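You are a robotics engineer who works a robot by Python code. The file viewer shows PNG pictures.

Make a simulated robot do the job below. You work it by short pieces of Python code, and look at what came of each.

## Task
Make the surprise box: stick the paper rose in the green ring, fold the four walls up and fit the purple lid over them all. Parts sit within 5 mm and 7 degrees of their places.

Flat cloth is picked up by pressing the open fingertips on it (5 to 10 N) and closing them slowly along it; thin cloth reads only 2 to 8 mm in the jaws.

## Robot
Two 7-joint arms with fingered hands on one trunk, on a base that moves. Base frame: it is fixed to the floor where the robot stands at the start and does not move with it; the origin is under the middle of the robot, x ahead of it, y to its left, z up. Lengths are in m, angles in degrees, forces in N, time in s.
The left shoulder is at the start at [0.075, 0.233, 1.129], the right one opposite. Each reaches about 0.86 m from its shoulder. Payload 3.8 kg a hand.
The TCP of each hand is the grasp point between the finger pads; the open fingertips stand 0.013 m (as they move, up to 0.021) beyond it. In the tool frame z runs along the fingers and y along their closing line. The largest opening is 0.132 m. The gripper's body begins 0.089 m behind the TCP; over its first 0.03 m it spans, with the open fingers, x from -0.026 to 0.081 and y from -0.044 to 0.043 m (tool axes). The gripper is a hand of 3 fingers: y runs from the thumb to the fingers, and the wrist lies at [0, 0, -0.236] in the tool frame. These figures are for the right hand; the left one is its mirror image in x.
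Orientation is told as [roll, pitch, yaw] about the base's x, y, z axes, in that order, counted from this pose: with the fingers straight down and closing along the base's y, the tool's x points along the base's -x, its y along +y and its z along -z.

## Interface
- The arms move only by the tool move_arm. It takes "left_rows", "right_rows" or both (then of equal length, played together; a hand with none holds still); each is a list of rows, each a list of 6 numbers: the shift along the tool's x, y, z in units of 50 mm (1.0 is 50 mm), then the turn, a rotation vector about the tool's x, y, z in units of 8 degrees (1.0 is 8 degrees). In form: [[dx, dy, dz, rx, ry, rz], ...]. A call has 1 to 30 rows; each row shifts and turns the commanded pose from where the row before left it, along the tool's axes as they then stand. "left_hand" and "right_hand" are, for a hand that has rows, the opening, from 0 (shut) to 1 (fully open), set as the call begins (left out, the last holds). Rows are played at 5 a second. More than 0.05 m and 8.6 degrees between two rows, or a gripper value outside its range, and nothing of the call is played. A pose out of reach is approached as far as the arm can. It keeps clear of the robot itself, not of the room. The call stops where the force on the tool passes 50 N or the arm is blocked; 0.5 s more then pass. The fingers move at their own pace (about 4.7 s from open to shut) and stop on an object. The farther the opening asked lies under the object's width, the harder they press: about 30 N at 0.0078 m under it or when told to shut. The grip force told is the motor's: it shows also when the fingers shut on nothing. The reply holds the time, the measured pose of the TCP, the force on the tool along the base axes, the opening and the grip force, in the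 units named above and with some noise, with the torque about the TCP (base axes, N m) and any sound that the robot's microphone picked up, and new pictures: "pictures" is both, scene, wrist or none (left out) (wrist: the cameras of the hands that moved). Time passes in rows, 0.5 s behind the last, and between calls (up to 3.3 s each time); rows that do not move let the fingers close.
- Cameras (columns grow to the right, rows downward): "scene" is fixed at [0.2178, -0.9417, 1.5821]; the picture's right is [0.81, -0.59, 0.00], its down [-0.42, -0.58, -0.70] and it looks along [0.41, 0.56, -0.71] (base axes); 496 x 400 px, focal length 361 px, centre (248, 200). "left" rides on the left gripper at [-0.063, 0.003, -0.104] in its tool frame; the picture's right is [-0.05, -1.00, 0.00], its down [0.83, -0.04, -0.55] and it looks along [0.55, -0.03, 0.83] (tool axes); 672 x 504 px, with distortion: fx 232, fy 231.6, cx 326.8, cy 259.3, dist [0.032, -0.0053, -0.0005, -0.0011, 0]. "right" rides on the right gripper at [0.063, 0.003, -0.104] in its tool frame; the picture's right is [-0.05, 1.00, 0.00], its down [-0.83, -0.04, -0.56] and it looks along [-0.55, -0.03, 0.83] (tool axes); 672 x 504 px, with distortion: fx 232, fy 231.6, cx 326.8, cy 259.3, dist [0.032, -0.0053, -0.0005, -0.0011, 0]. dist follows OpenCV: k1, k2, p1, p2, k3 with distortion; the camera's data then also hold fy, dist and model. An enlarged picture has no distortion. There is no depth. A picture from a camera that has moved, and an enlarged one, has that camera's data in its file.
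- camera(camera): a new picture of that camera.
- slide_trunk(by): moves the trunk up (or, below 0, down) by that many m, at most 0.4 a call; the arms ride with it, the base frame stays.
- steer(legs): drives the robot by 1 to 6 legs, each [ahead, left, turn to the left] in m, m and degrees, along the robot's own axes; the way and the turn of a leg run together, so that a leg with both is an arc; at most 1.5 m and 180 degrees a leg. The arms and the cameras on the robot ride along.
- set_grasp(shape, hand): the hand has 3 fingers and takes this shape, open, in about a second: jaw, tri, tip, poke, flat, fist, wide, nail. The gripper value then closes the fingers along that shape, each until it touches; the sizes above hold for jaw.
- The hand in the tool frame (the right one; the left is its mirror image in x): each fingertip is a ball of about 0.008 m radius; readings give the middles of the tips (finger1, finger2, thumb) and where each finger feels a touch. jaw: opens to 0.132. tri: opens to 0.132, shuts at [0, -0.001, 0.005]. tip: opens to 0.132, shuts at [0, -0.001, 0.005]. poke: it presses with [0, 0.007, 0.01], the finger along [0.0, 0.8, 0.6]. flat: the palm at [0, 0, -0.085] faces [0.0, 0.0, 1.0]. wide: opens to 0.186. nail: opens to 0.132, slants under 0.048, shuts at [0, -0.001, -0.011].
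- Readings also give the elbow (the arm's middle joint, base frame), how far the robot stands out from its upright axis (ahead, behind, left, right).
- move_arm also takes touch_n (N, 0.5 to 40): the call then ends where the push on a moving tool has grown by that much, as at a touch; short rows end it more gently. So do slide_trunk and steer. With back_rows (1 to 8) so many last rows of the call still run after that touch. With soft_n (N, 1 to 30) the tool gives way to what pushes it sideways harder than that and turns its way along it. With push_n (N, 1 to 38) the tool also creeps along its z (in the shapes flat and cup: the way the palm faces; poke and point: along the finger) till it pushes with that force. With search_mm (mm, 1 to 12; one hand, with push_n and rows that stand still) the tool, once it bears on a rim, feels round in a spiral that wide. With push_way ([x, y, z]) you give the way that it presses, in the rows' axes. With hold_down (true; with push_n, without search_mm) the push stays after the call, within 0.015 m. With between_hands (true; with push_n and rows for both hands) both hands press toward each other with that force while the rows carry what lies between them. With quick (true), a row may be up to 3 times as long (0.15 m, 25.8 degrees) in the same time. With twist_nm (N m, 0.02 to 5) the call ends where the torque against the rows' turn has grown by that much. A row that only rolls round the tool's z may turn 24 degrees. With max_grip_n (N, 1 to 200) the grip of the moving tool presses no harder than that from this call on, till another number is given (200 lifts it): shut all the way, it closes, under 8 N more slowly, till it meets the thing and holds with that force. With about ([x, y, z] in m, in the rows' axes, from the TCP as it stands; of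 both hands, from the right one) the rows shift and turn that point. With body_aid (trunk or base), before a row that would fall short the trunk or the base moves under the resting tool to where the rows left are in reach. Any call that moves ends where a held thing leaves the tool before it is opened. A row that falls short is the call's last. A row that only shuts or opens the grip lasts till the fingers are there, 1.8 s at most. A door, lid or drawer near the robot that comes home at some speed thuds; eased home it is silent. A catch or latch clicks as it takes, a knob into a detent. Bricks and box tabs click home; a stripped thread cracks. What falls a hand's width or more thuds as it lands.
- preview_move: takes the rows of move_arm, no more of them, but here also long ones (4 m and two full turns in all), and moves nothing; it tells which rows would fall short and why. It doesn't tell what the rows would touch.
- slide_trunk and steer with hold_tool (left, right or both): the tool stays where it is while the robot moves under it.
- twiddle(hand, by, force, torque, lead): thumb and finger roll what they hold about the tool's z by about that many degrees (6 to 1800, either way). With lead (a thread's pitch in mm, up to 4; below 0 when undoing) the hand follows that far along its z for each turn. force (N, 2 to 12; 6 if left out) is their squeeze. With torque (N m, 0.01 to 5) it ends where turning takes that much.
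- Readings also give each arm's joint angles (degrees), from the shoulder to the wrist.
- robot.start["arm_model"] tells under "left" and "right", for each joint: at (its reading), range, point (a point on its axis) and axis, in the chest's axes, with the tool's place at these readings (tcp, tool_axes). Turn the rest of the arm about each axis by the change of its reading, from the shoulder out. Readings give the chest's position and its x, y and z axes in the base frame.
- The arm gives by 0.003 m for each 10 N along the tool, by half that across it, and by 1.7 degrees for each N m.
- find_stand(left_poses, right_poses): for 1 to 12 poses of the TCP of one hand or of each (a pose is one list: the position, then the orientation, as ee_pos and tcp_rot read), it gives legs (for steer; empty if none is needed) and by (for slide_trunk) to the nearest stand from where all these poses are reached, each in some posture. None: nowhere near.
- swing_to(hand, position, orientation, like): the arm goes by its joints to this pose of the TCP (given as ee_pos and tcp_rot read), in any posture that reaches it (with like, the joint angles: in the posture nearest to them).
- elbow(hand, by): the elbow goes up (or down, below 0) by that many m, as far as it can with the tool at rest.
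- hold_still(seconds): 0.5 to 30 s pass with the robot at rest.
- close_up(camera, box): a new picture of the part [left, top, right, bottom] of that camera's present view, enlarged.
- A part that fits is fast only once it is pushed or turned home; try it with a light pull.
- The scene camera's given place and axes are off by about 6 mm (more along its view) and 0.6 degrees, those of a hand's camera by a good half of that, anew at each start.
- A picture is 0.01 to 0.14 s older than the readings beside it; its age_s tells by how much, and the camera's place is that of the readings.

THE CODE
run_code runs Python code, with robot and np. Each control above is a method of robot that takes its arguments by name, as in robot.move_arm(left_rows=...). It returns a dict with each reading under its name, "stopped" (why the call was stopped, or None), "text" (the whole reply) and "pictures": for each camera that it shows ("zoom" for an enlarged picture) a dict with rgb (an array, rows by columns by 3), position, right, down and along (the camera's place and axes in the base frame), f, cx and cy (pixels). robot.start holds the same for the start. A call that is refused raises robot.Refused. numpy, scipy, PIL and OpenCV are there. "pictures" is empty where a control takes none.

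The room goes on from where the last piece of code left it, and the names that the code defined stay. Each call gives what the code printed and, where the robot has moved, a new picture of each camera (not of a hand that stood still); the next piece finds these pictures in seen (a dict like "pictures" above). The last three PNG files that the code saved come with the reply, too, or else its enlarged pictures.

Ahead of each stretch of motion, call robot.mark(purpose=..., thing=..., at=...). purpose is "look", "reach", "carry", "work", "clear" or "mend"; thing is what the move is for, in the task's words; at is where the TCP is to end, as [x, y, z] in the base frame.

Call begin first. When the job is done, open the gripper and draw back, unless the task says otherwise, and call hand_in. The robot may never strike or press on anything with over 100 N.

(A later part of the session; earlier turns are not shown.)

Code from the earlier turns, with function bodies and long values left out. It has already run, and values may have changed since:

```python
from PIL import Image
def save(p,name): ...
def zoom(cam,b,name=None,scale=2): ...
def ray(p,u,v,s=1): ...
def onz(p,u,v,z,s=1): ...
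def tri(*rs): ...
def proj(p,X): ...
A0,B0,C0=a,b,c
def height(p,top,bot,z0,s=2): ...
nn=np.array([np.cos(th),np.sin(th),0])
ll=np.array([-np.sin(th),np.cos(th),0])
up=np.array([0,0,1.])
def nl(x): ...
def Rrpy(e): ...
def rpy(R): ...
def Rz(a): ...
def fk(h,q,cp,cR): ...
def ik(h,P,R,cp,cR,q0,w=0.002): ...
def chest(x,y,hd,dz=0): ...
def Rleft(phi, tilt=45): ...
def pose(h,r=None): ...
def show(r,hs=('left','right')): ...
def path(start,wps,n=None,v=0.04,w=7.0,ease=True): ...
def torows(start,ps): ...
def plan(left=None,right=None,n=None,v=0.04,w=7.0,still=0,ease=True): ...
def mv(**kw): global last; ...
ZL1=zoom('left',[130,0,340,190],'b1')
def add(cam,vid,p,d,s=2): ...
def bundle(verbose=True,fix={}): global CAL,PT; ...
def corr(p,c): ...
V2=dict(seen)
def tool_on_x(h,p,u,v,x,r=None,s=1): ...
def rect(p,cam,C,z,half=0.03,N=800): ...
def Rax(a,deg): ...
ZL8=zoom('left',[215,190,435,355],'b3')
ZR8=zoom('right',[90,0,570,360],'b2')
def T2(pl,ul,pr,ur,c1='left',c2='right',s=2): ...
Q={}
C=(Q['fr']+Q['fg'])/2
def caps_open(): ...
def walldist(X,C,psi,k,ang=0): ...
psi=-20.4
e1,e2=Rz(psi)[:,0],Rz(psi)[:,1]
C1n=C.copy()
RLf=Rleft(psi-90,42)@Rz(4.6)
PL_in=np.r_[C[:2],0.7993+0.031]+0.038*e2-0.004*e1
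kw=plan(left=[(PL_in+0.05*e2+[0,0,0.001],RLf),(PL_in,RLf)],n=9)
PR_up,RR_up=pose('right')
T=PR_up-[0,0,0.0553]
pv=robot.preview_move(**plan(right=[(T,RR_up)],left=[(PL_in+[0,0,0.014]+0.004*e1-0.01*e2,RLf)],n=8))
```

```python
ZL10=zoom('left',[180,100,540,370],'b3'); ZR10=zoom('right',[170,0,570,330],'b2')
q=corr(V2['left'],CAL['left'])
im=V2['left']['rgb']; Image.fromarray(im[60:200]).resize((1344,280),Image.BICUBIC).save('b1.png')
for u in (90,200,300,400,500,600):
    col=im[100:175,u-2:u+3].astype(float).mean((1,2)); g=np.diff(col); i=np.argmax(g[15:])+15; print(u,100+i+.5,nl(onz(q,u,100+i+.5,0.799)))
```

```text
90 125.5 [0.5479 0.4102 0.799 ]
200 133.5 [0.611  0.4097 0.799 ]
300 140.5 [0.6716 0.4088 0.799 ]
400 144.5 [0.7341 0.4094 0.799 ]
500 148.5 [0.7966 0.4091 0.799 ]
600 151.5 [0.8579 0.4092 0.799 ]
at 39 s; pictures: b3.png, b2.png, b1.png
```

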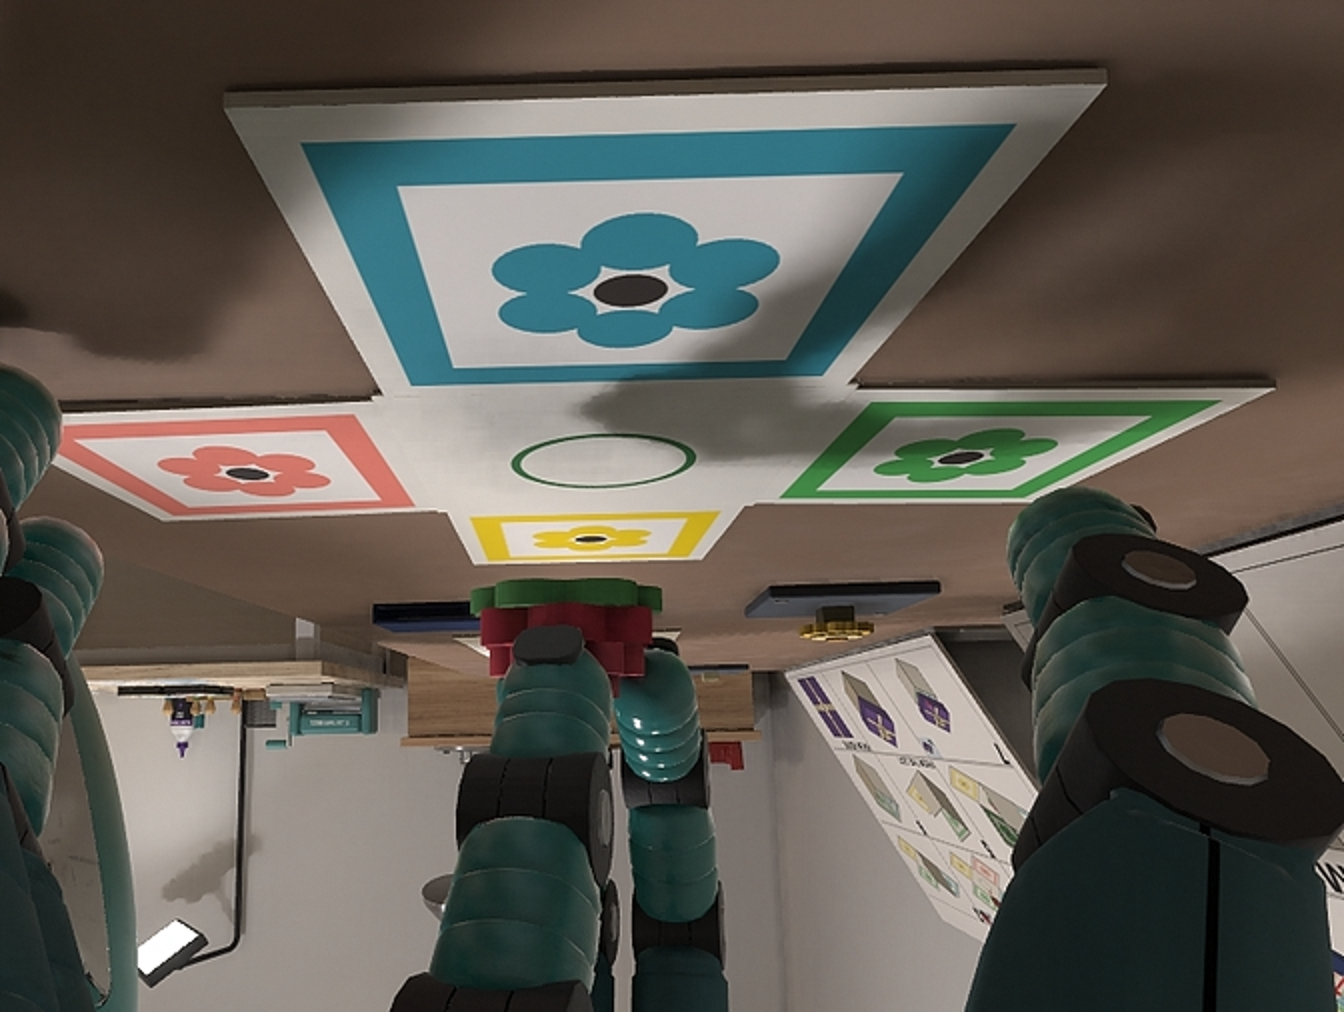

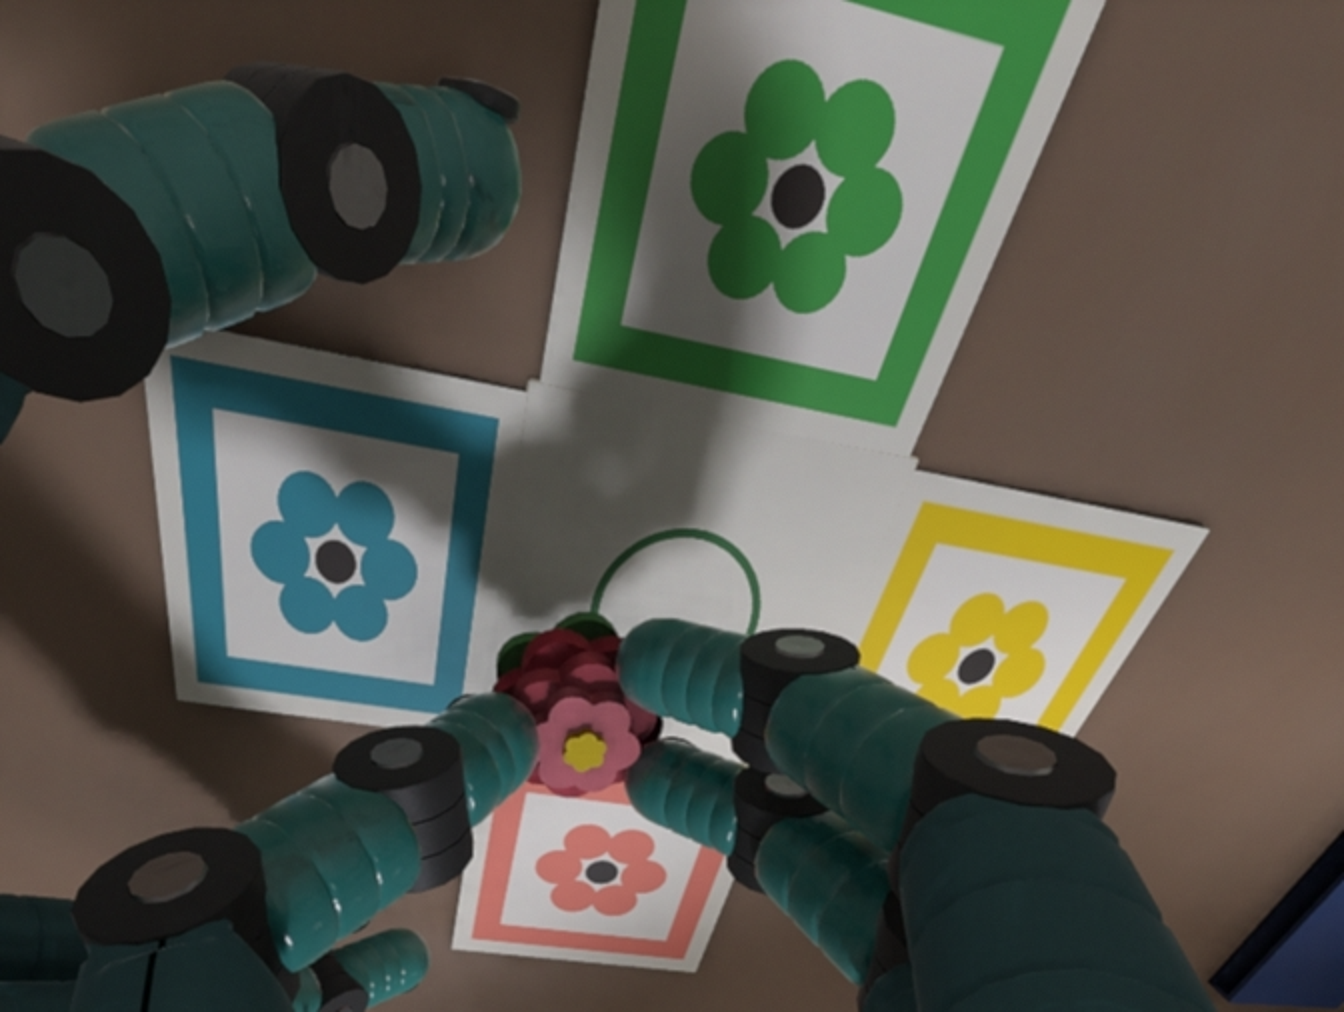

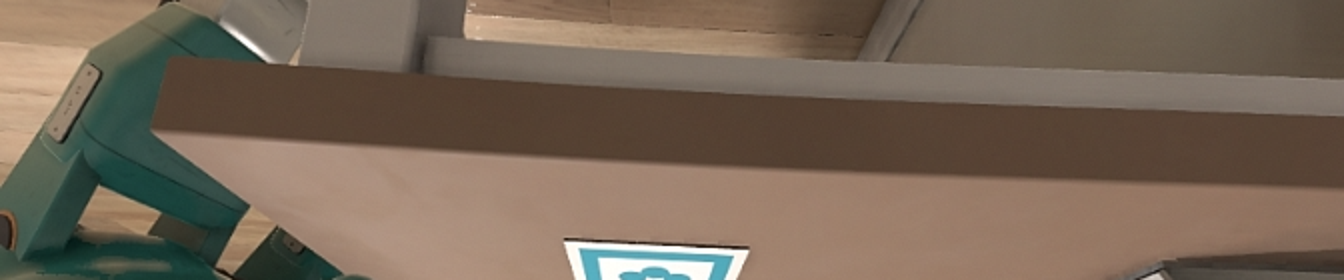

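```python
print('edge',[nl(onz(corr(B0,CAL['scene']),*u,0.799,2)) for u in [(0,171),(330,110),(950,1)]], [nl(onz(corr(ZL1,CAL['left']),*u,0.799,2)) for u in [(36,880),(3,580)]],[nl(onz(corr(ZR8,CAL['right']),*u,0.799,2)) for u in [(3,300),(218,890)]])
Q={}
for k,(ul,ur) in dict(b2=((223,108),(178,700)),r2=((162,521),(696,972)),fb=((631,291),(336,562)),fr=((247,473),(601,872)),fg=((962,458),(798,196)),fy=((591,539),(977,665)),y2=((703,560),(1210,530))).items():
    x,e=T2(ZL10,ul,ZR10,ur); Q[k]=x; print(k,nl(x),e)
C=(Q['fr']+Q['fg']+Q['fb']+Q['fy'])/4; psi=np.degrees(np.arctan2(*(Q['fg']-Q['fr'])[1::-1])); print(nl(C),psi,np.degrees(np.arctan2(*(Q['fb']-Q['fy'])[1::-1]))-90)
P,R=pose('right')
top=onz(corr(ZR10,CAL['right']),584,751,P[2]-(PR_up[2]-0.8557)+0.0215,2); print('rose top',nl(top),'prev top-ring',nl(onz(corr(ZR8,CAL['right']),700,688,0.8557+0.0215,2)-C1n))
print(proj(corr(ZL10,CAL['left']),[top-[0,0,0.0195],C])*2)
Pe=0.68*nn+0.391*ll+0.8245*up
print(robot.preview_move(**plan(right=[(Pe,RR_up)],left=[(0.676*nn+0.432*ll+0.775*up,Rleft(-107.8,42)@Rz(4.6))],n=8))['text'])
```

```text
edge [array([0.5898, 0.4075, 0.799 ]), array([0.6848, 0.408 , 0.799 ]), array([0.8702, 0.406 , 0.799 ])] [array([0.54  , 0.4067, 0.799 ]), array([0.6176, 0.4062, 0.799 ])] [array([0.7308, 0.4076, 0.799 ]), array([0.5397, 0.4067, 0.799 ])]
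b2 [0.6648 0.338  0.8019] [0.0002, 0.0002]
r2 [0.5831 0.1943 0.8014] [0.0002, 0.0002]
fb [0.7001 0.3007 0.801 ] [0.0001, 0.0001]
fr [0.6207 0.2306 0.801 ] [0.0003, 0.0003]
fg [0.7705 0.2205 0.8005] [0.0005, 0.0005]
fy [0.6907 0.1498 0.8001] [0.0002, 0.0002]
y2 [0.7268 0.1126 0.8007] [0.0, 0.0]
[0.6955 0.2254 0.8006] -21.64277032687524 -21.36924947267221
rose top [0.6881 0.2501 0.8517] prev top-ring [-0.0012  0.0011  0.0217]
[[564.0967 598.9447]
 [603.5919 465.0059]]
every row is in reach
left fingertips at the last pose, as now bent (base frame): [[0.71, 0.235, 0.758], [0.703, 0.221, 0.776], [0.846, 0.176, 0.776]]
right fingertips at the last pose, as now bent (base frame): [[0.776, 0.146, 0.82], [0.752, 0.148, 0.82], [0.769, 0.178, 0.822]]
at 39 s; pictures: scene
```

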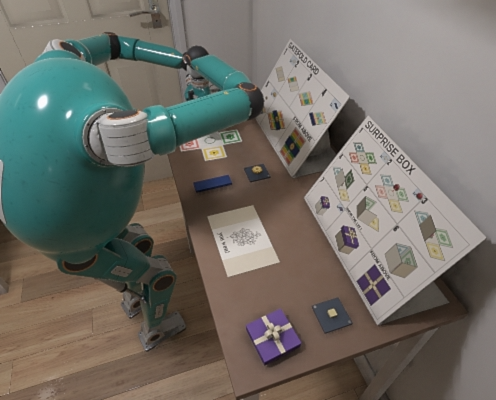

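```python
T=P+0.0072*nn-0.0247*ll; T[2]=0.8275
robot.mark(purpose='mend',thing='paper rose (stick it in the ring again)',at=[float(T[0]),float(T[1]),0.8235])
r=mv(**plan(right=[(T,Rz(-1.1)@RR_up)],n=5))
ZL10=zoom('left',[270,180,410,285],'b3'); ZR10=zoom('right',[200,80,480,320],'b2')
```

```text
t 40.7 stopped None
  right [0.7358, 0.0032, 0.8278] [2.4, 0.2, 170.9] F [0.0, 0.2, 0.1] M [0.01, 0.02, 0.02] w 0.0182 g 13.9
  extra {'right_touch': [[0.0075, 0.0147, 0.0146], [-0.0068, 0.0162, 0.014], [0.0, -0.0077, 0.0049]], "right joints allow a turn about the tool's z of": [170.0, -180.0]}
at 41 s; pictures: scene, right, b3.png, b2.png
```

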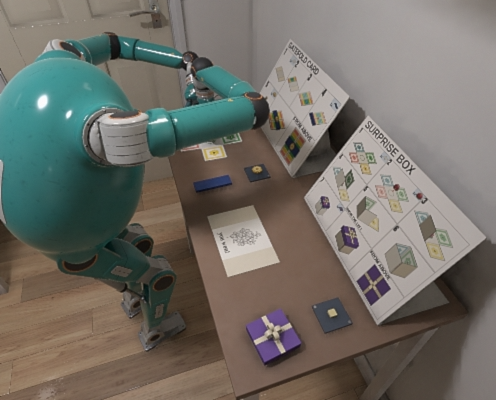

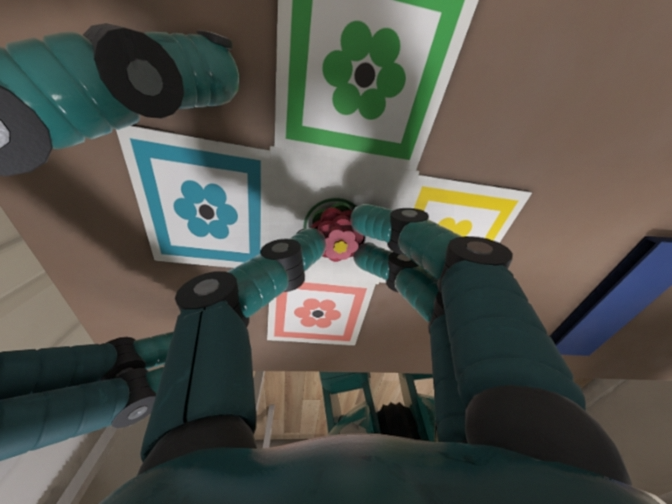

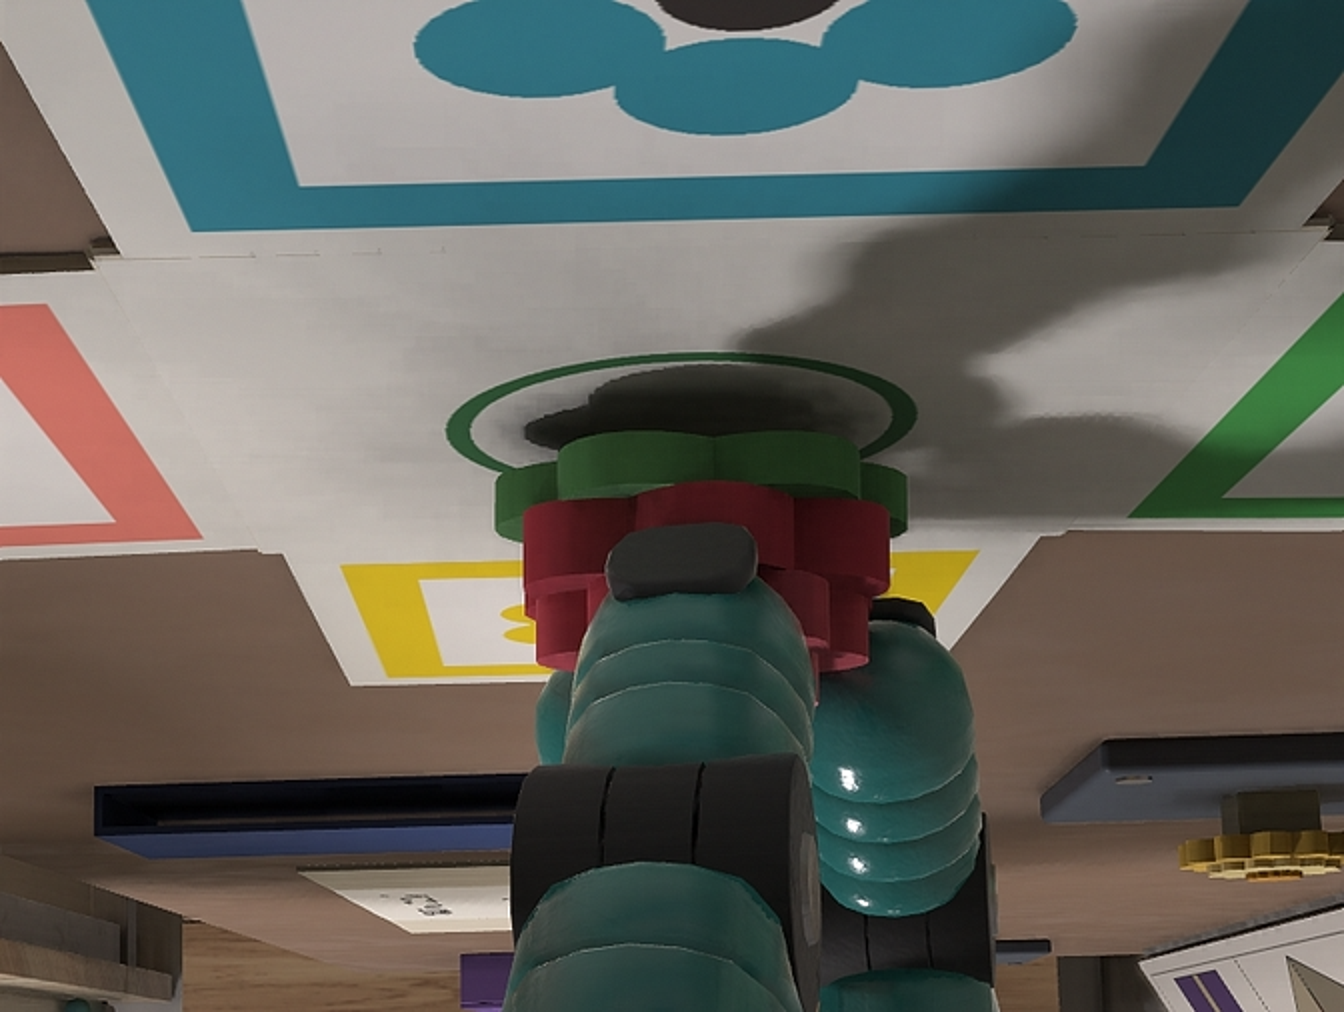

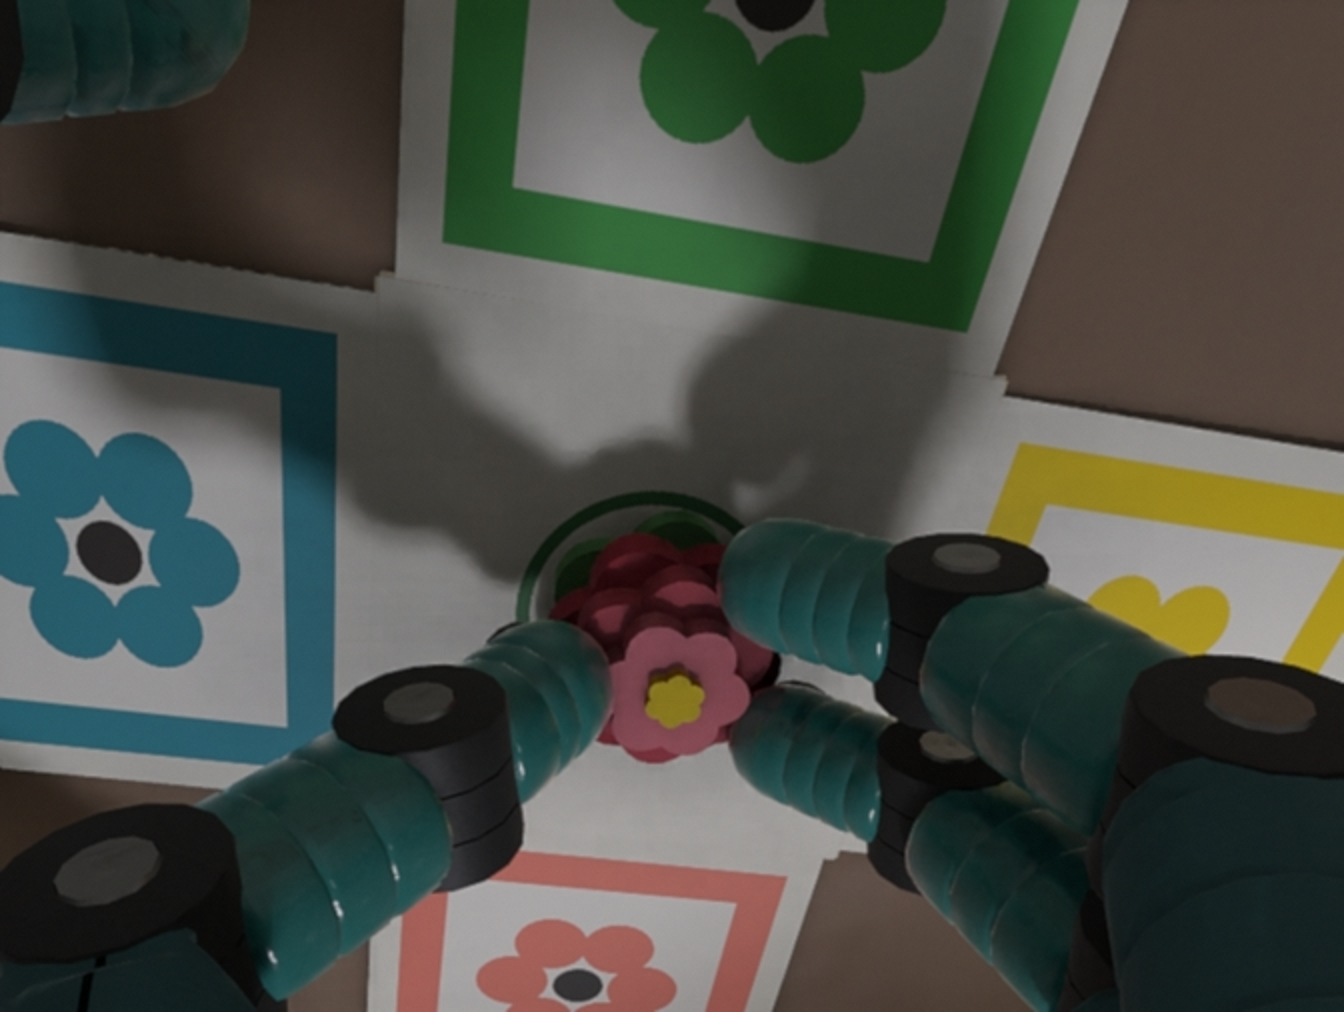

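```python
r=mv(right_rows=[[-0.012,-0.018,0,0,0,0]]+[[0]*6]*15,push_n=13); print(r['right_fingertips'])
ZL10=zoom('left',[270,180,410,285],'b3'); ZR10=zoom('right',[200,80,480,320],'b2')
```

```text
t 44.1 stopped None
  right [0.7343, 0.0037, 0.8224] [2.4, 0.1, 171.1] F [-0.2, -1.9, 14.4] M [-0.19, 0.03, -0.01] w 0.0196 g 13.5
  extra {'left_mean force': [0.09, -0.04, -0.15], 'right_mean force': [-0.34, -2.0, 12.87], 'right_touch': [[0.0066, 0.0147, 0.0126], [-0.0073, 0.017, 0.0139], [0.0008, -0.0091, 0.0062]], "right joints allow a turn about the tool's z of": [170.0, -180.0]}
[[0.0125, 0.0166, 0.0053], [-0.0119, 0.0182, 0.0054], [-0.0006, -0.0128, 0.0025]]
at 44 s; pictures: scene, right, b3.png, b2.png
```

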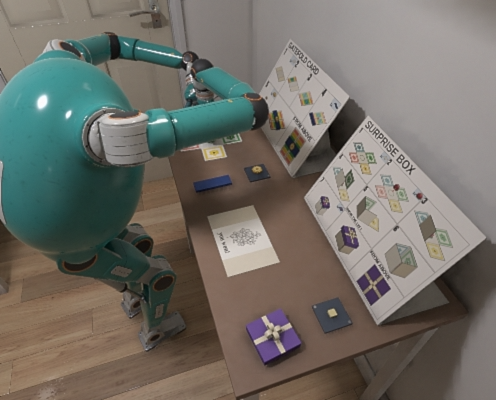

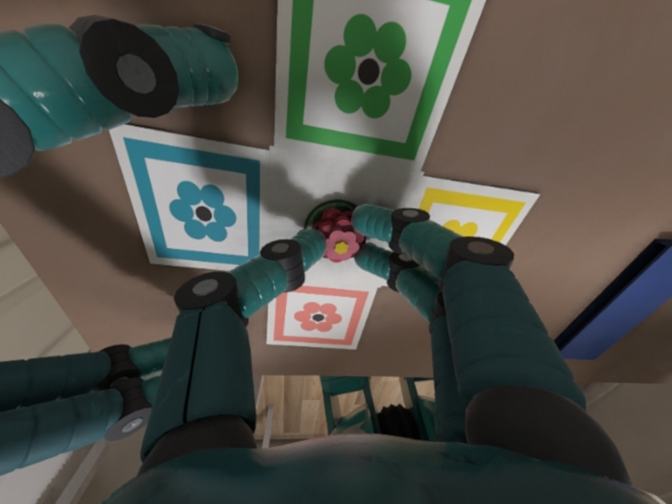

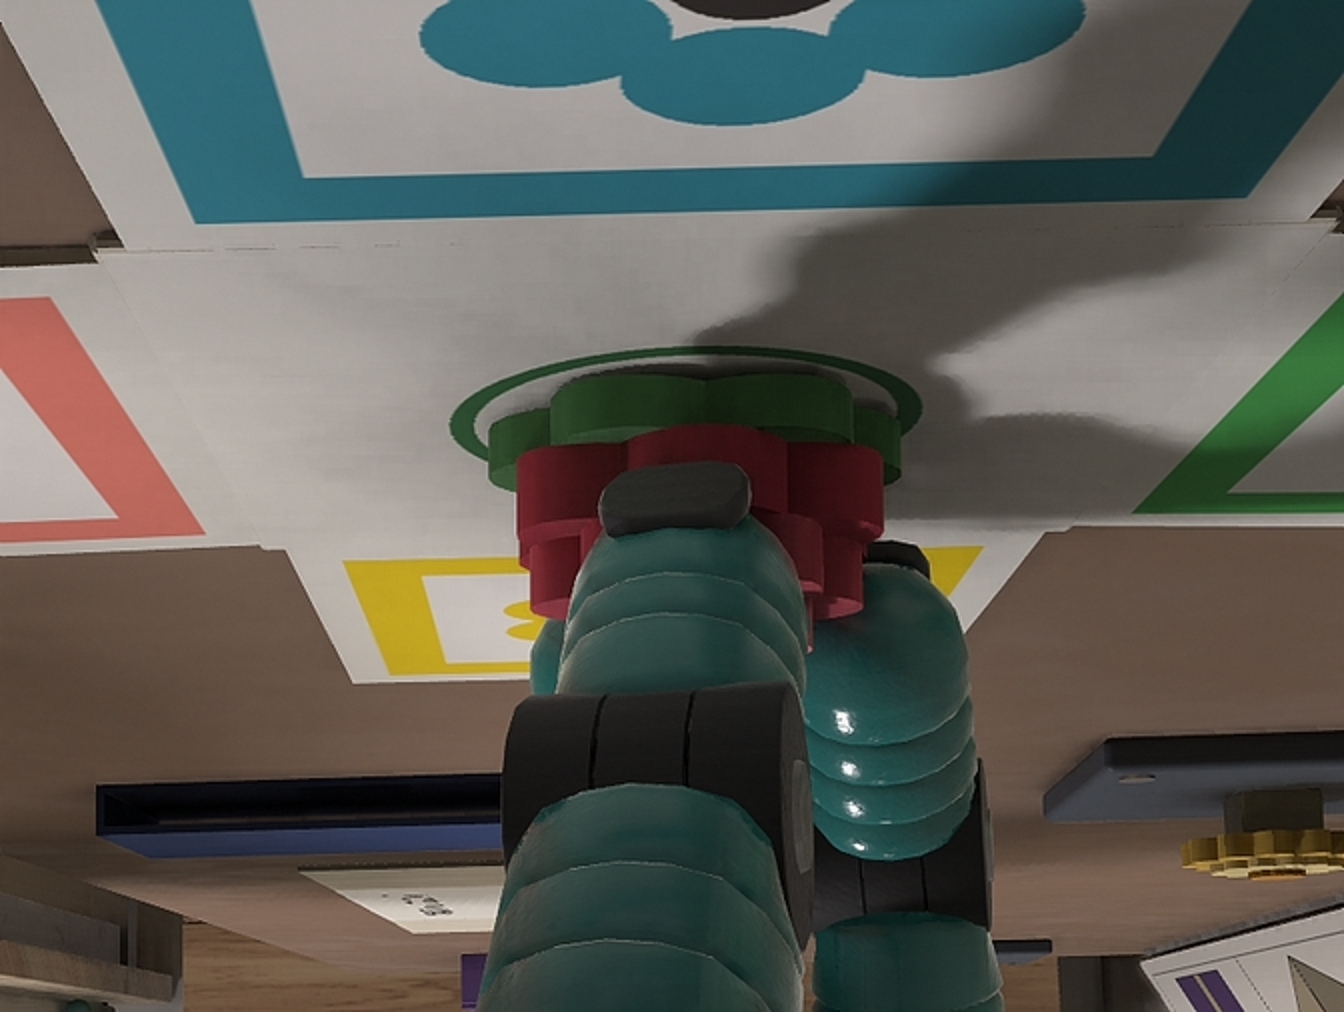

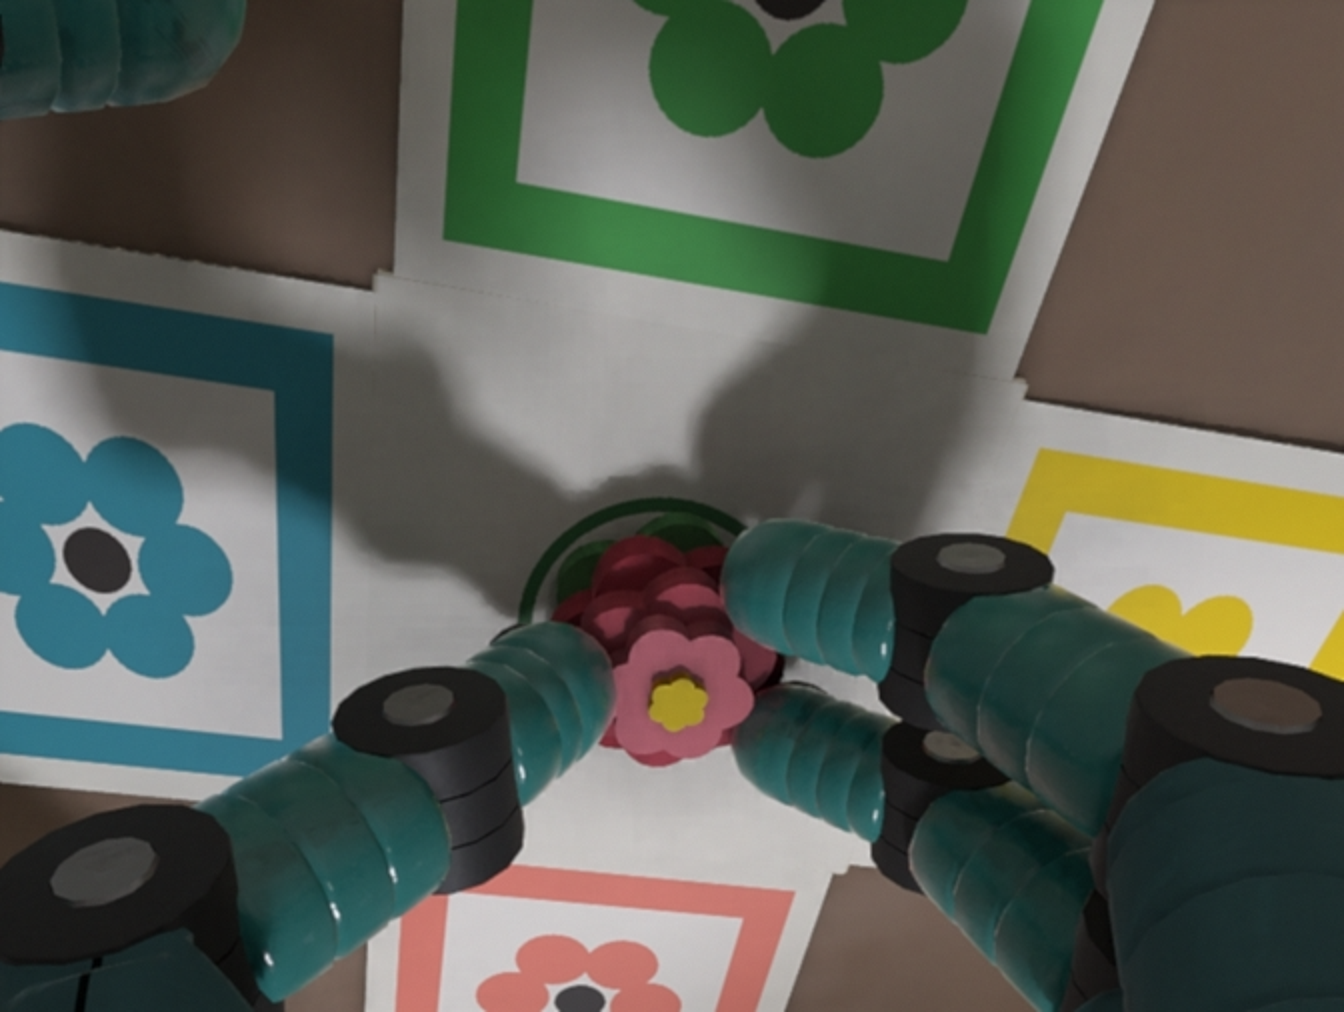

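```python
RLe=Rleft(-107.8,42)@Rz(4.6)
P,R=pose('right'); PL,_=pose('left')
Lw=0.678*nn+0.54*ll+0.835*up
robot.mark(purpose='work',thing='paper rose (light pull)',at=(P+[0,0,0.007]).tolist())
kw=plan(left=[(PL+0.08*ll+[0,0,0.008],RLf),(Lw,RLe)],right=[(P+[0,0,0.013],R)],n=10)
r=mv(**kw); print(r['right_fingertips'])
ZL11=zoom('left',[235,175,425,318],'b3'); ZR11=zoom('right',[90,0,570,360],'b2')
```

```text
t 46.5 stopped None
  left [0.8111, 0.3053, 0.8349] [-5.3, 48.5, 65.1] F [0.6, -0.2, 0.1] M [-0.01, 0.01, -0.02] w 0.1322 g 0.0
  right [0.7347, 0.0036, 0.8301] [2.3, 0.0, 171.0] F [0.0, -0.6, 0.1] M [-0.02, -0.01, 0.02] w 0.0195 g 13.8
  extra {'right_touch': [[0.0072, 0.0147, 0.014], [-0.0071, 0.016, 0.0139], [-0.0002, -0.0083, 0.005]], "left joints allow a turn about the tool's z of": [150.0, -210.0], "right joints allow a turn about the tool's z of": [170.0, -180.0]}
[[0.0125, 0.0166, 0.0053], [-0.0119, 0.0182, 0.0054], [-0.0006, -0.0128, 0.0025]]
at 46 s; pictures: scene, right, left, b3.png, b2.png
```

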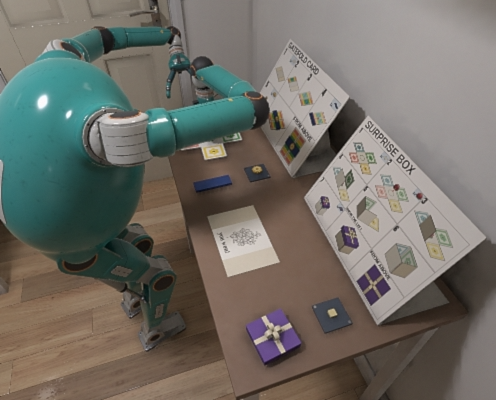

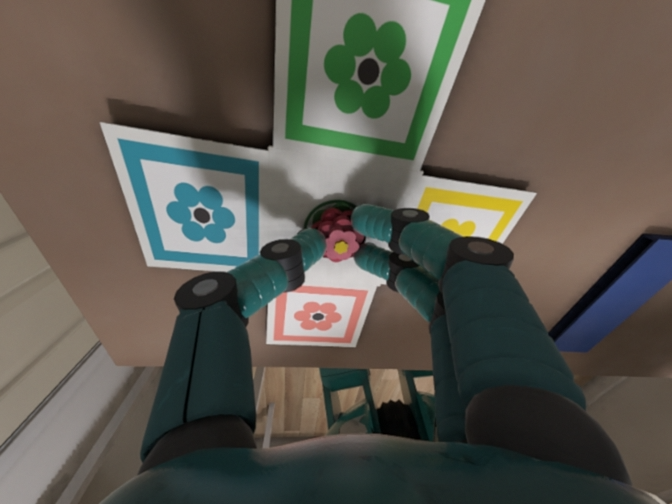

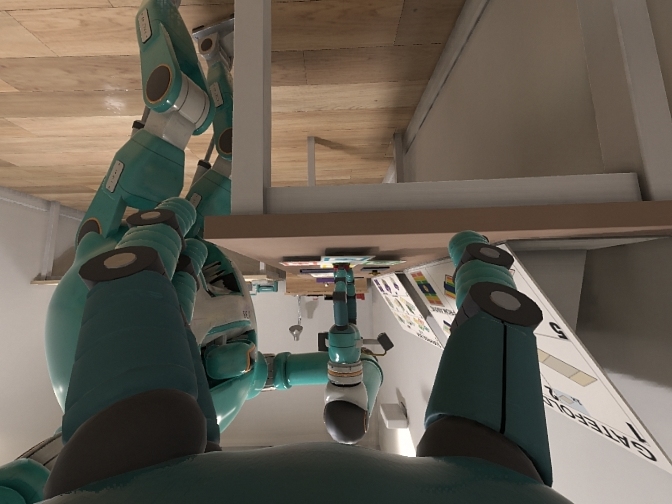

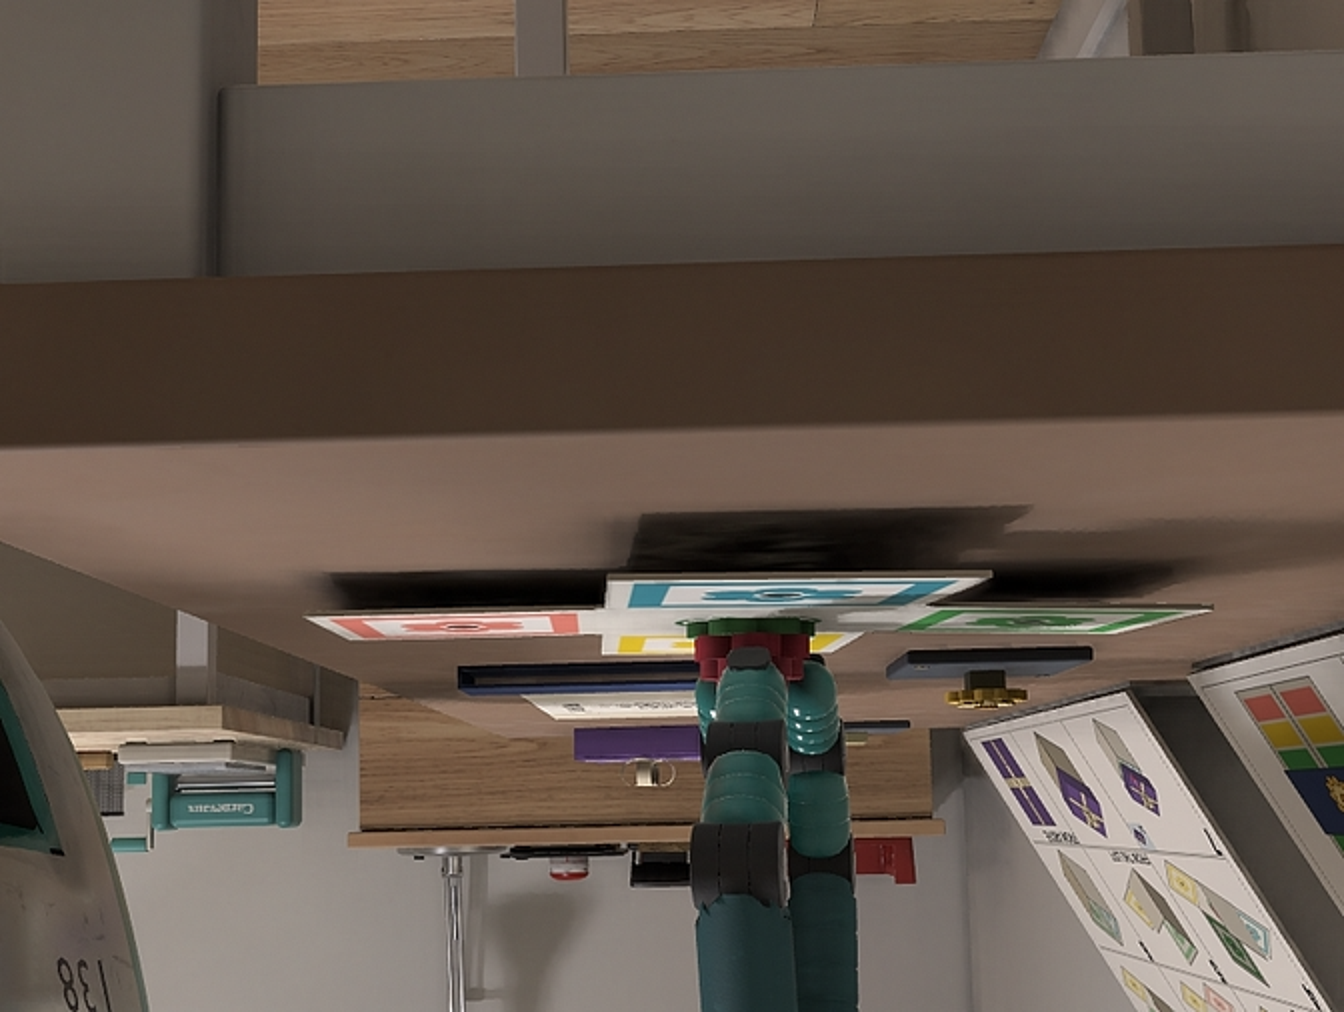

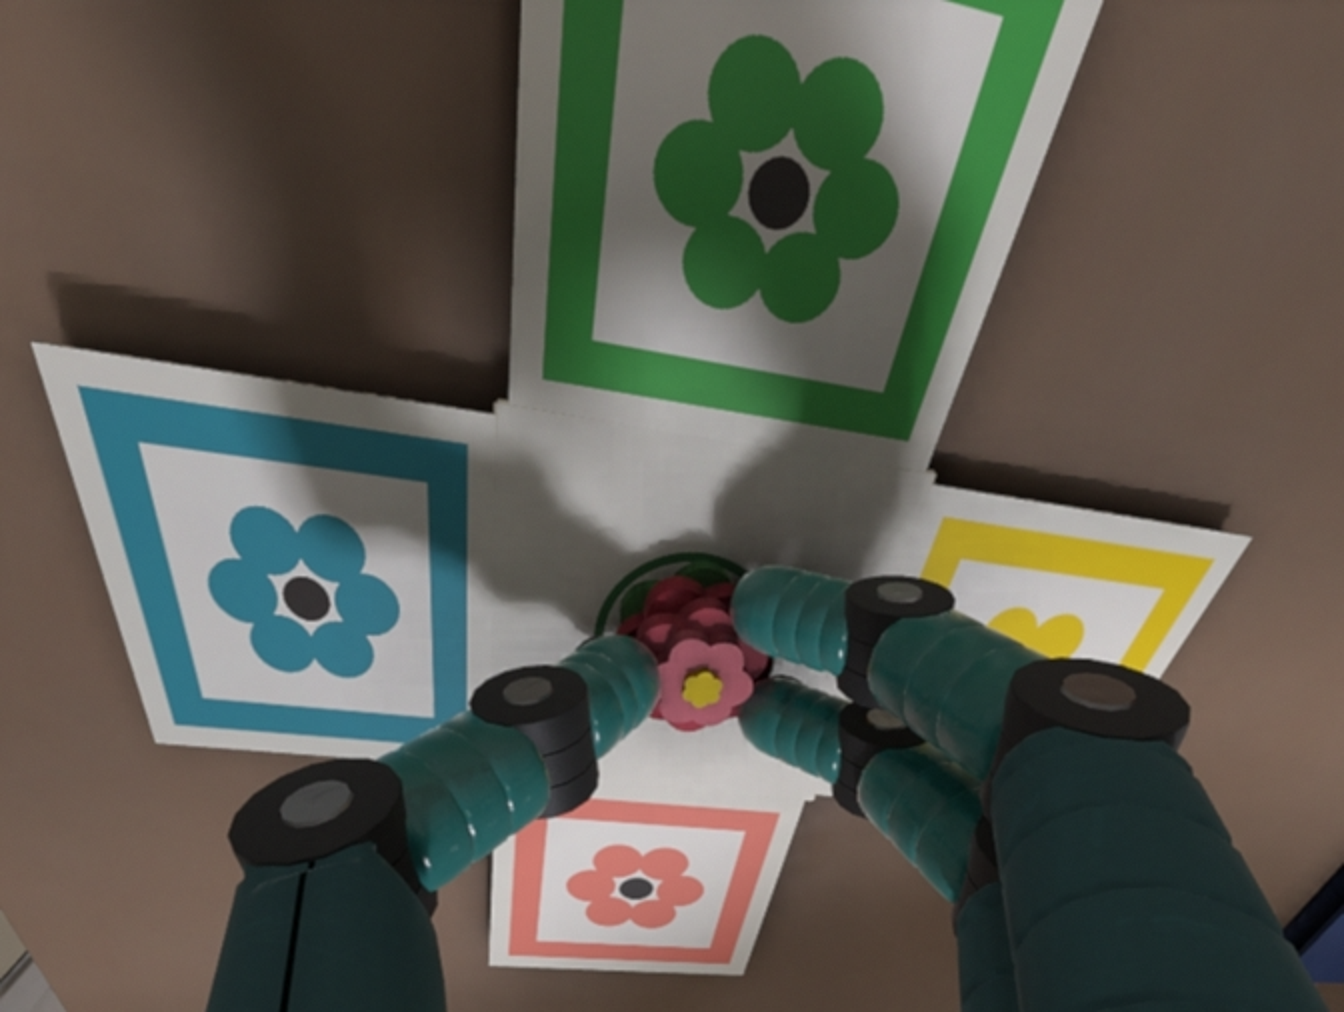

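```python
Q={}
for k,(ul,ur) in dict(b1=((993,577),(31,342)),b2=((607,581),(156,742)),r1=((304,616),(489,965)),fb=((782,596),(307,598)),fr=((462,626),(636,888)),fg=((1030,620),(779,193))).items():
    x,e=T2(ZL11,ul,ZR11,ur); Q[k]=x; print(k,nl(x),e)
C=(Q['fr']+Q['fg'])/2; psi=np.degrees(np.arctan2(*(Q['fg']-Q['fr'])[1::-1])); print(nl(C),psi)
print('edge',[nl(onz(corr(ZL11,CAL['left']),*u,0.7985,2)) for u in [(20,446),(672,429),(1320,409)]])
P,R=pose('right'); offN=np.r_[(P-C)[:2],0]; print(offN)
CE=0.682*nn+0.3885*ll
dpsi=-17.8-psi
RRe=Rz(dpsi)@R; offE=Rz(dpsi)@offN
T=CE+offE+0.828*up
robot.mark(purpose='carry',thing='box card (to the table edge for folding)',at=T.tolist())
r=mv(**plan(right=[(T-0.02*ll+[0,0,0.004],RRe),(T,RRe)],n=12))
ZR11=zoom('right',[90,0,570,360],'b2'); ZL11=zoom('left',[150,130,510,400],'b3')
```

```text
b1 [0.7413 0.333  0.8125] [0.0008, 0.0008]
b2 [0.6655 0.337  0.8122] [0.0004, 0.0004]
r1 [0.5899 0.2704 0.8097] [0.0005, 0.0005]
fb [0.7015 0.2999 0.8114] [0.0007, 0.0007]
fr [0.6221 0.2306 0.8084] [0.0003, 0.0003]
fg [0.7712 0.2213 0.8091] [0.0009, 0.0009]
[0.6967 0.2259 0.8087] -21.367254187168548
edge [array([0.5784, 0.4088, 0.7985]), array([0.6799, 0.4085, 0.7985]), array([0.7784, 0.4103, 0.7985])]
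[0.0023 0.0015 0.    ]
t 49.3 stopped None
  right [0.7712, 0.1613, 0.8285] [2.6, -0.1, 174.6] F [0.1, 0.0, -0.7] M [0.01, 0.0, -0.01] w 0.0195 g 14.1
  extra {'right_touch': [[0.0074, 0.0148, 0.0138], [-0.0074, 0.0159, 0.0138], [-0.0006, -0.0083, 0.0045]], "right joints allow a turn about the tool's z of": [180.0, -160.0]}
at 49 s; pictures: scene, right, b2.png, b3.png
```

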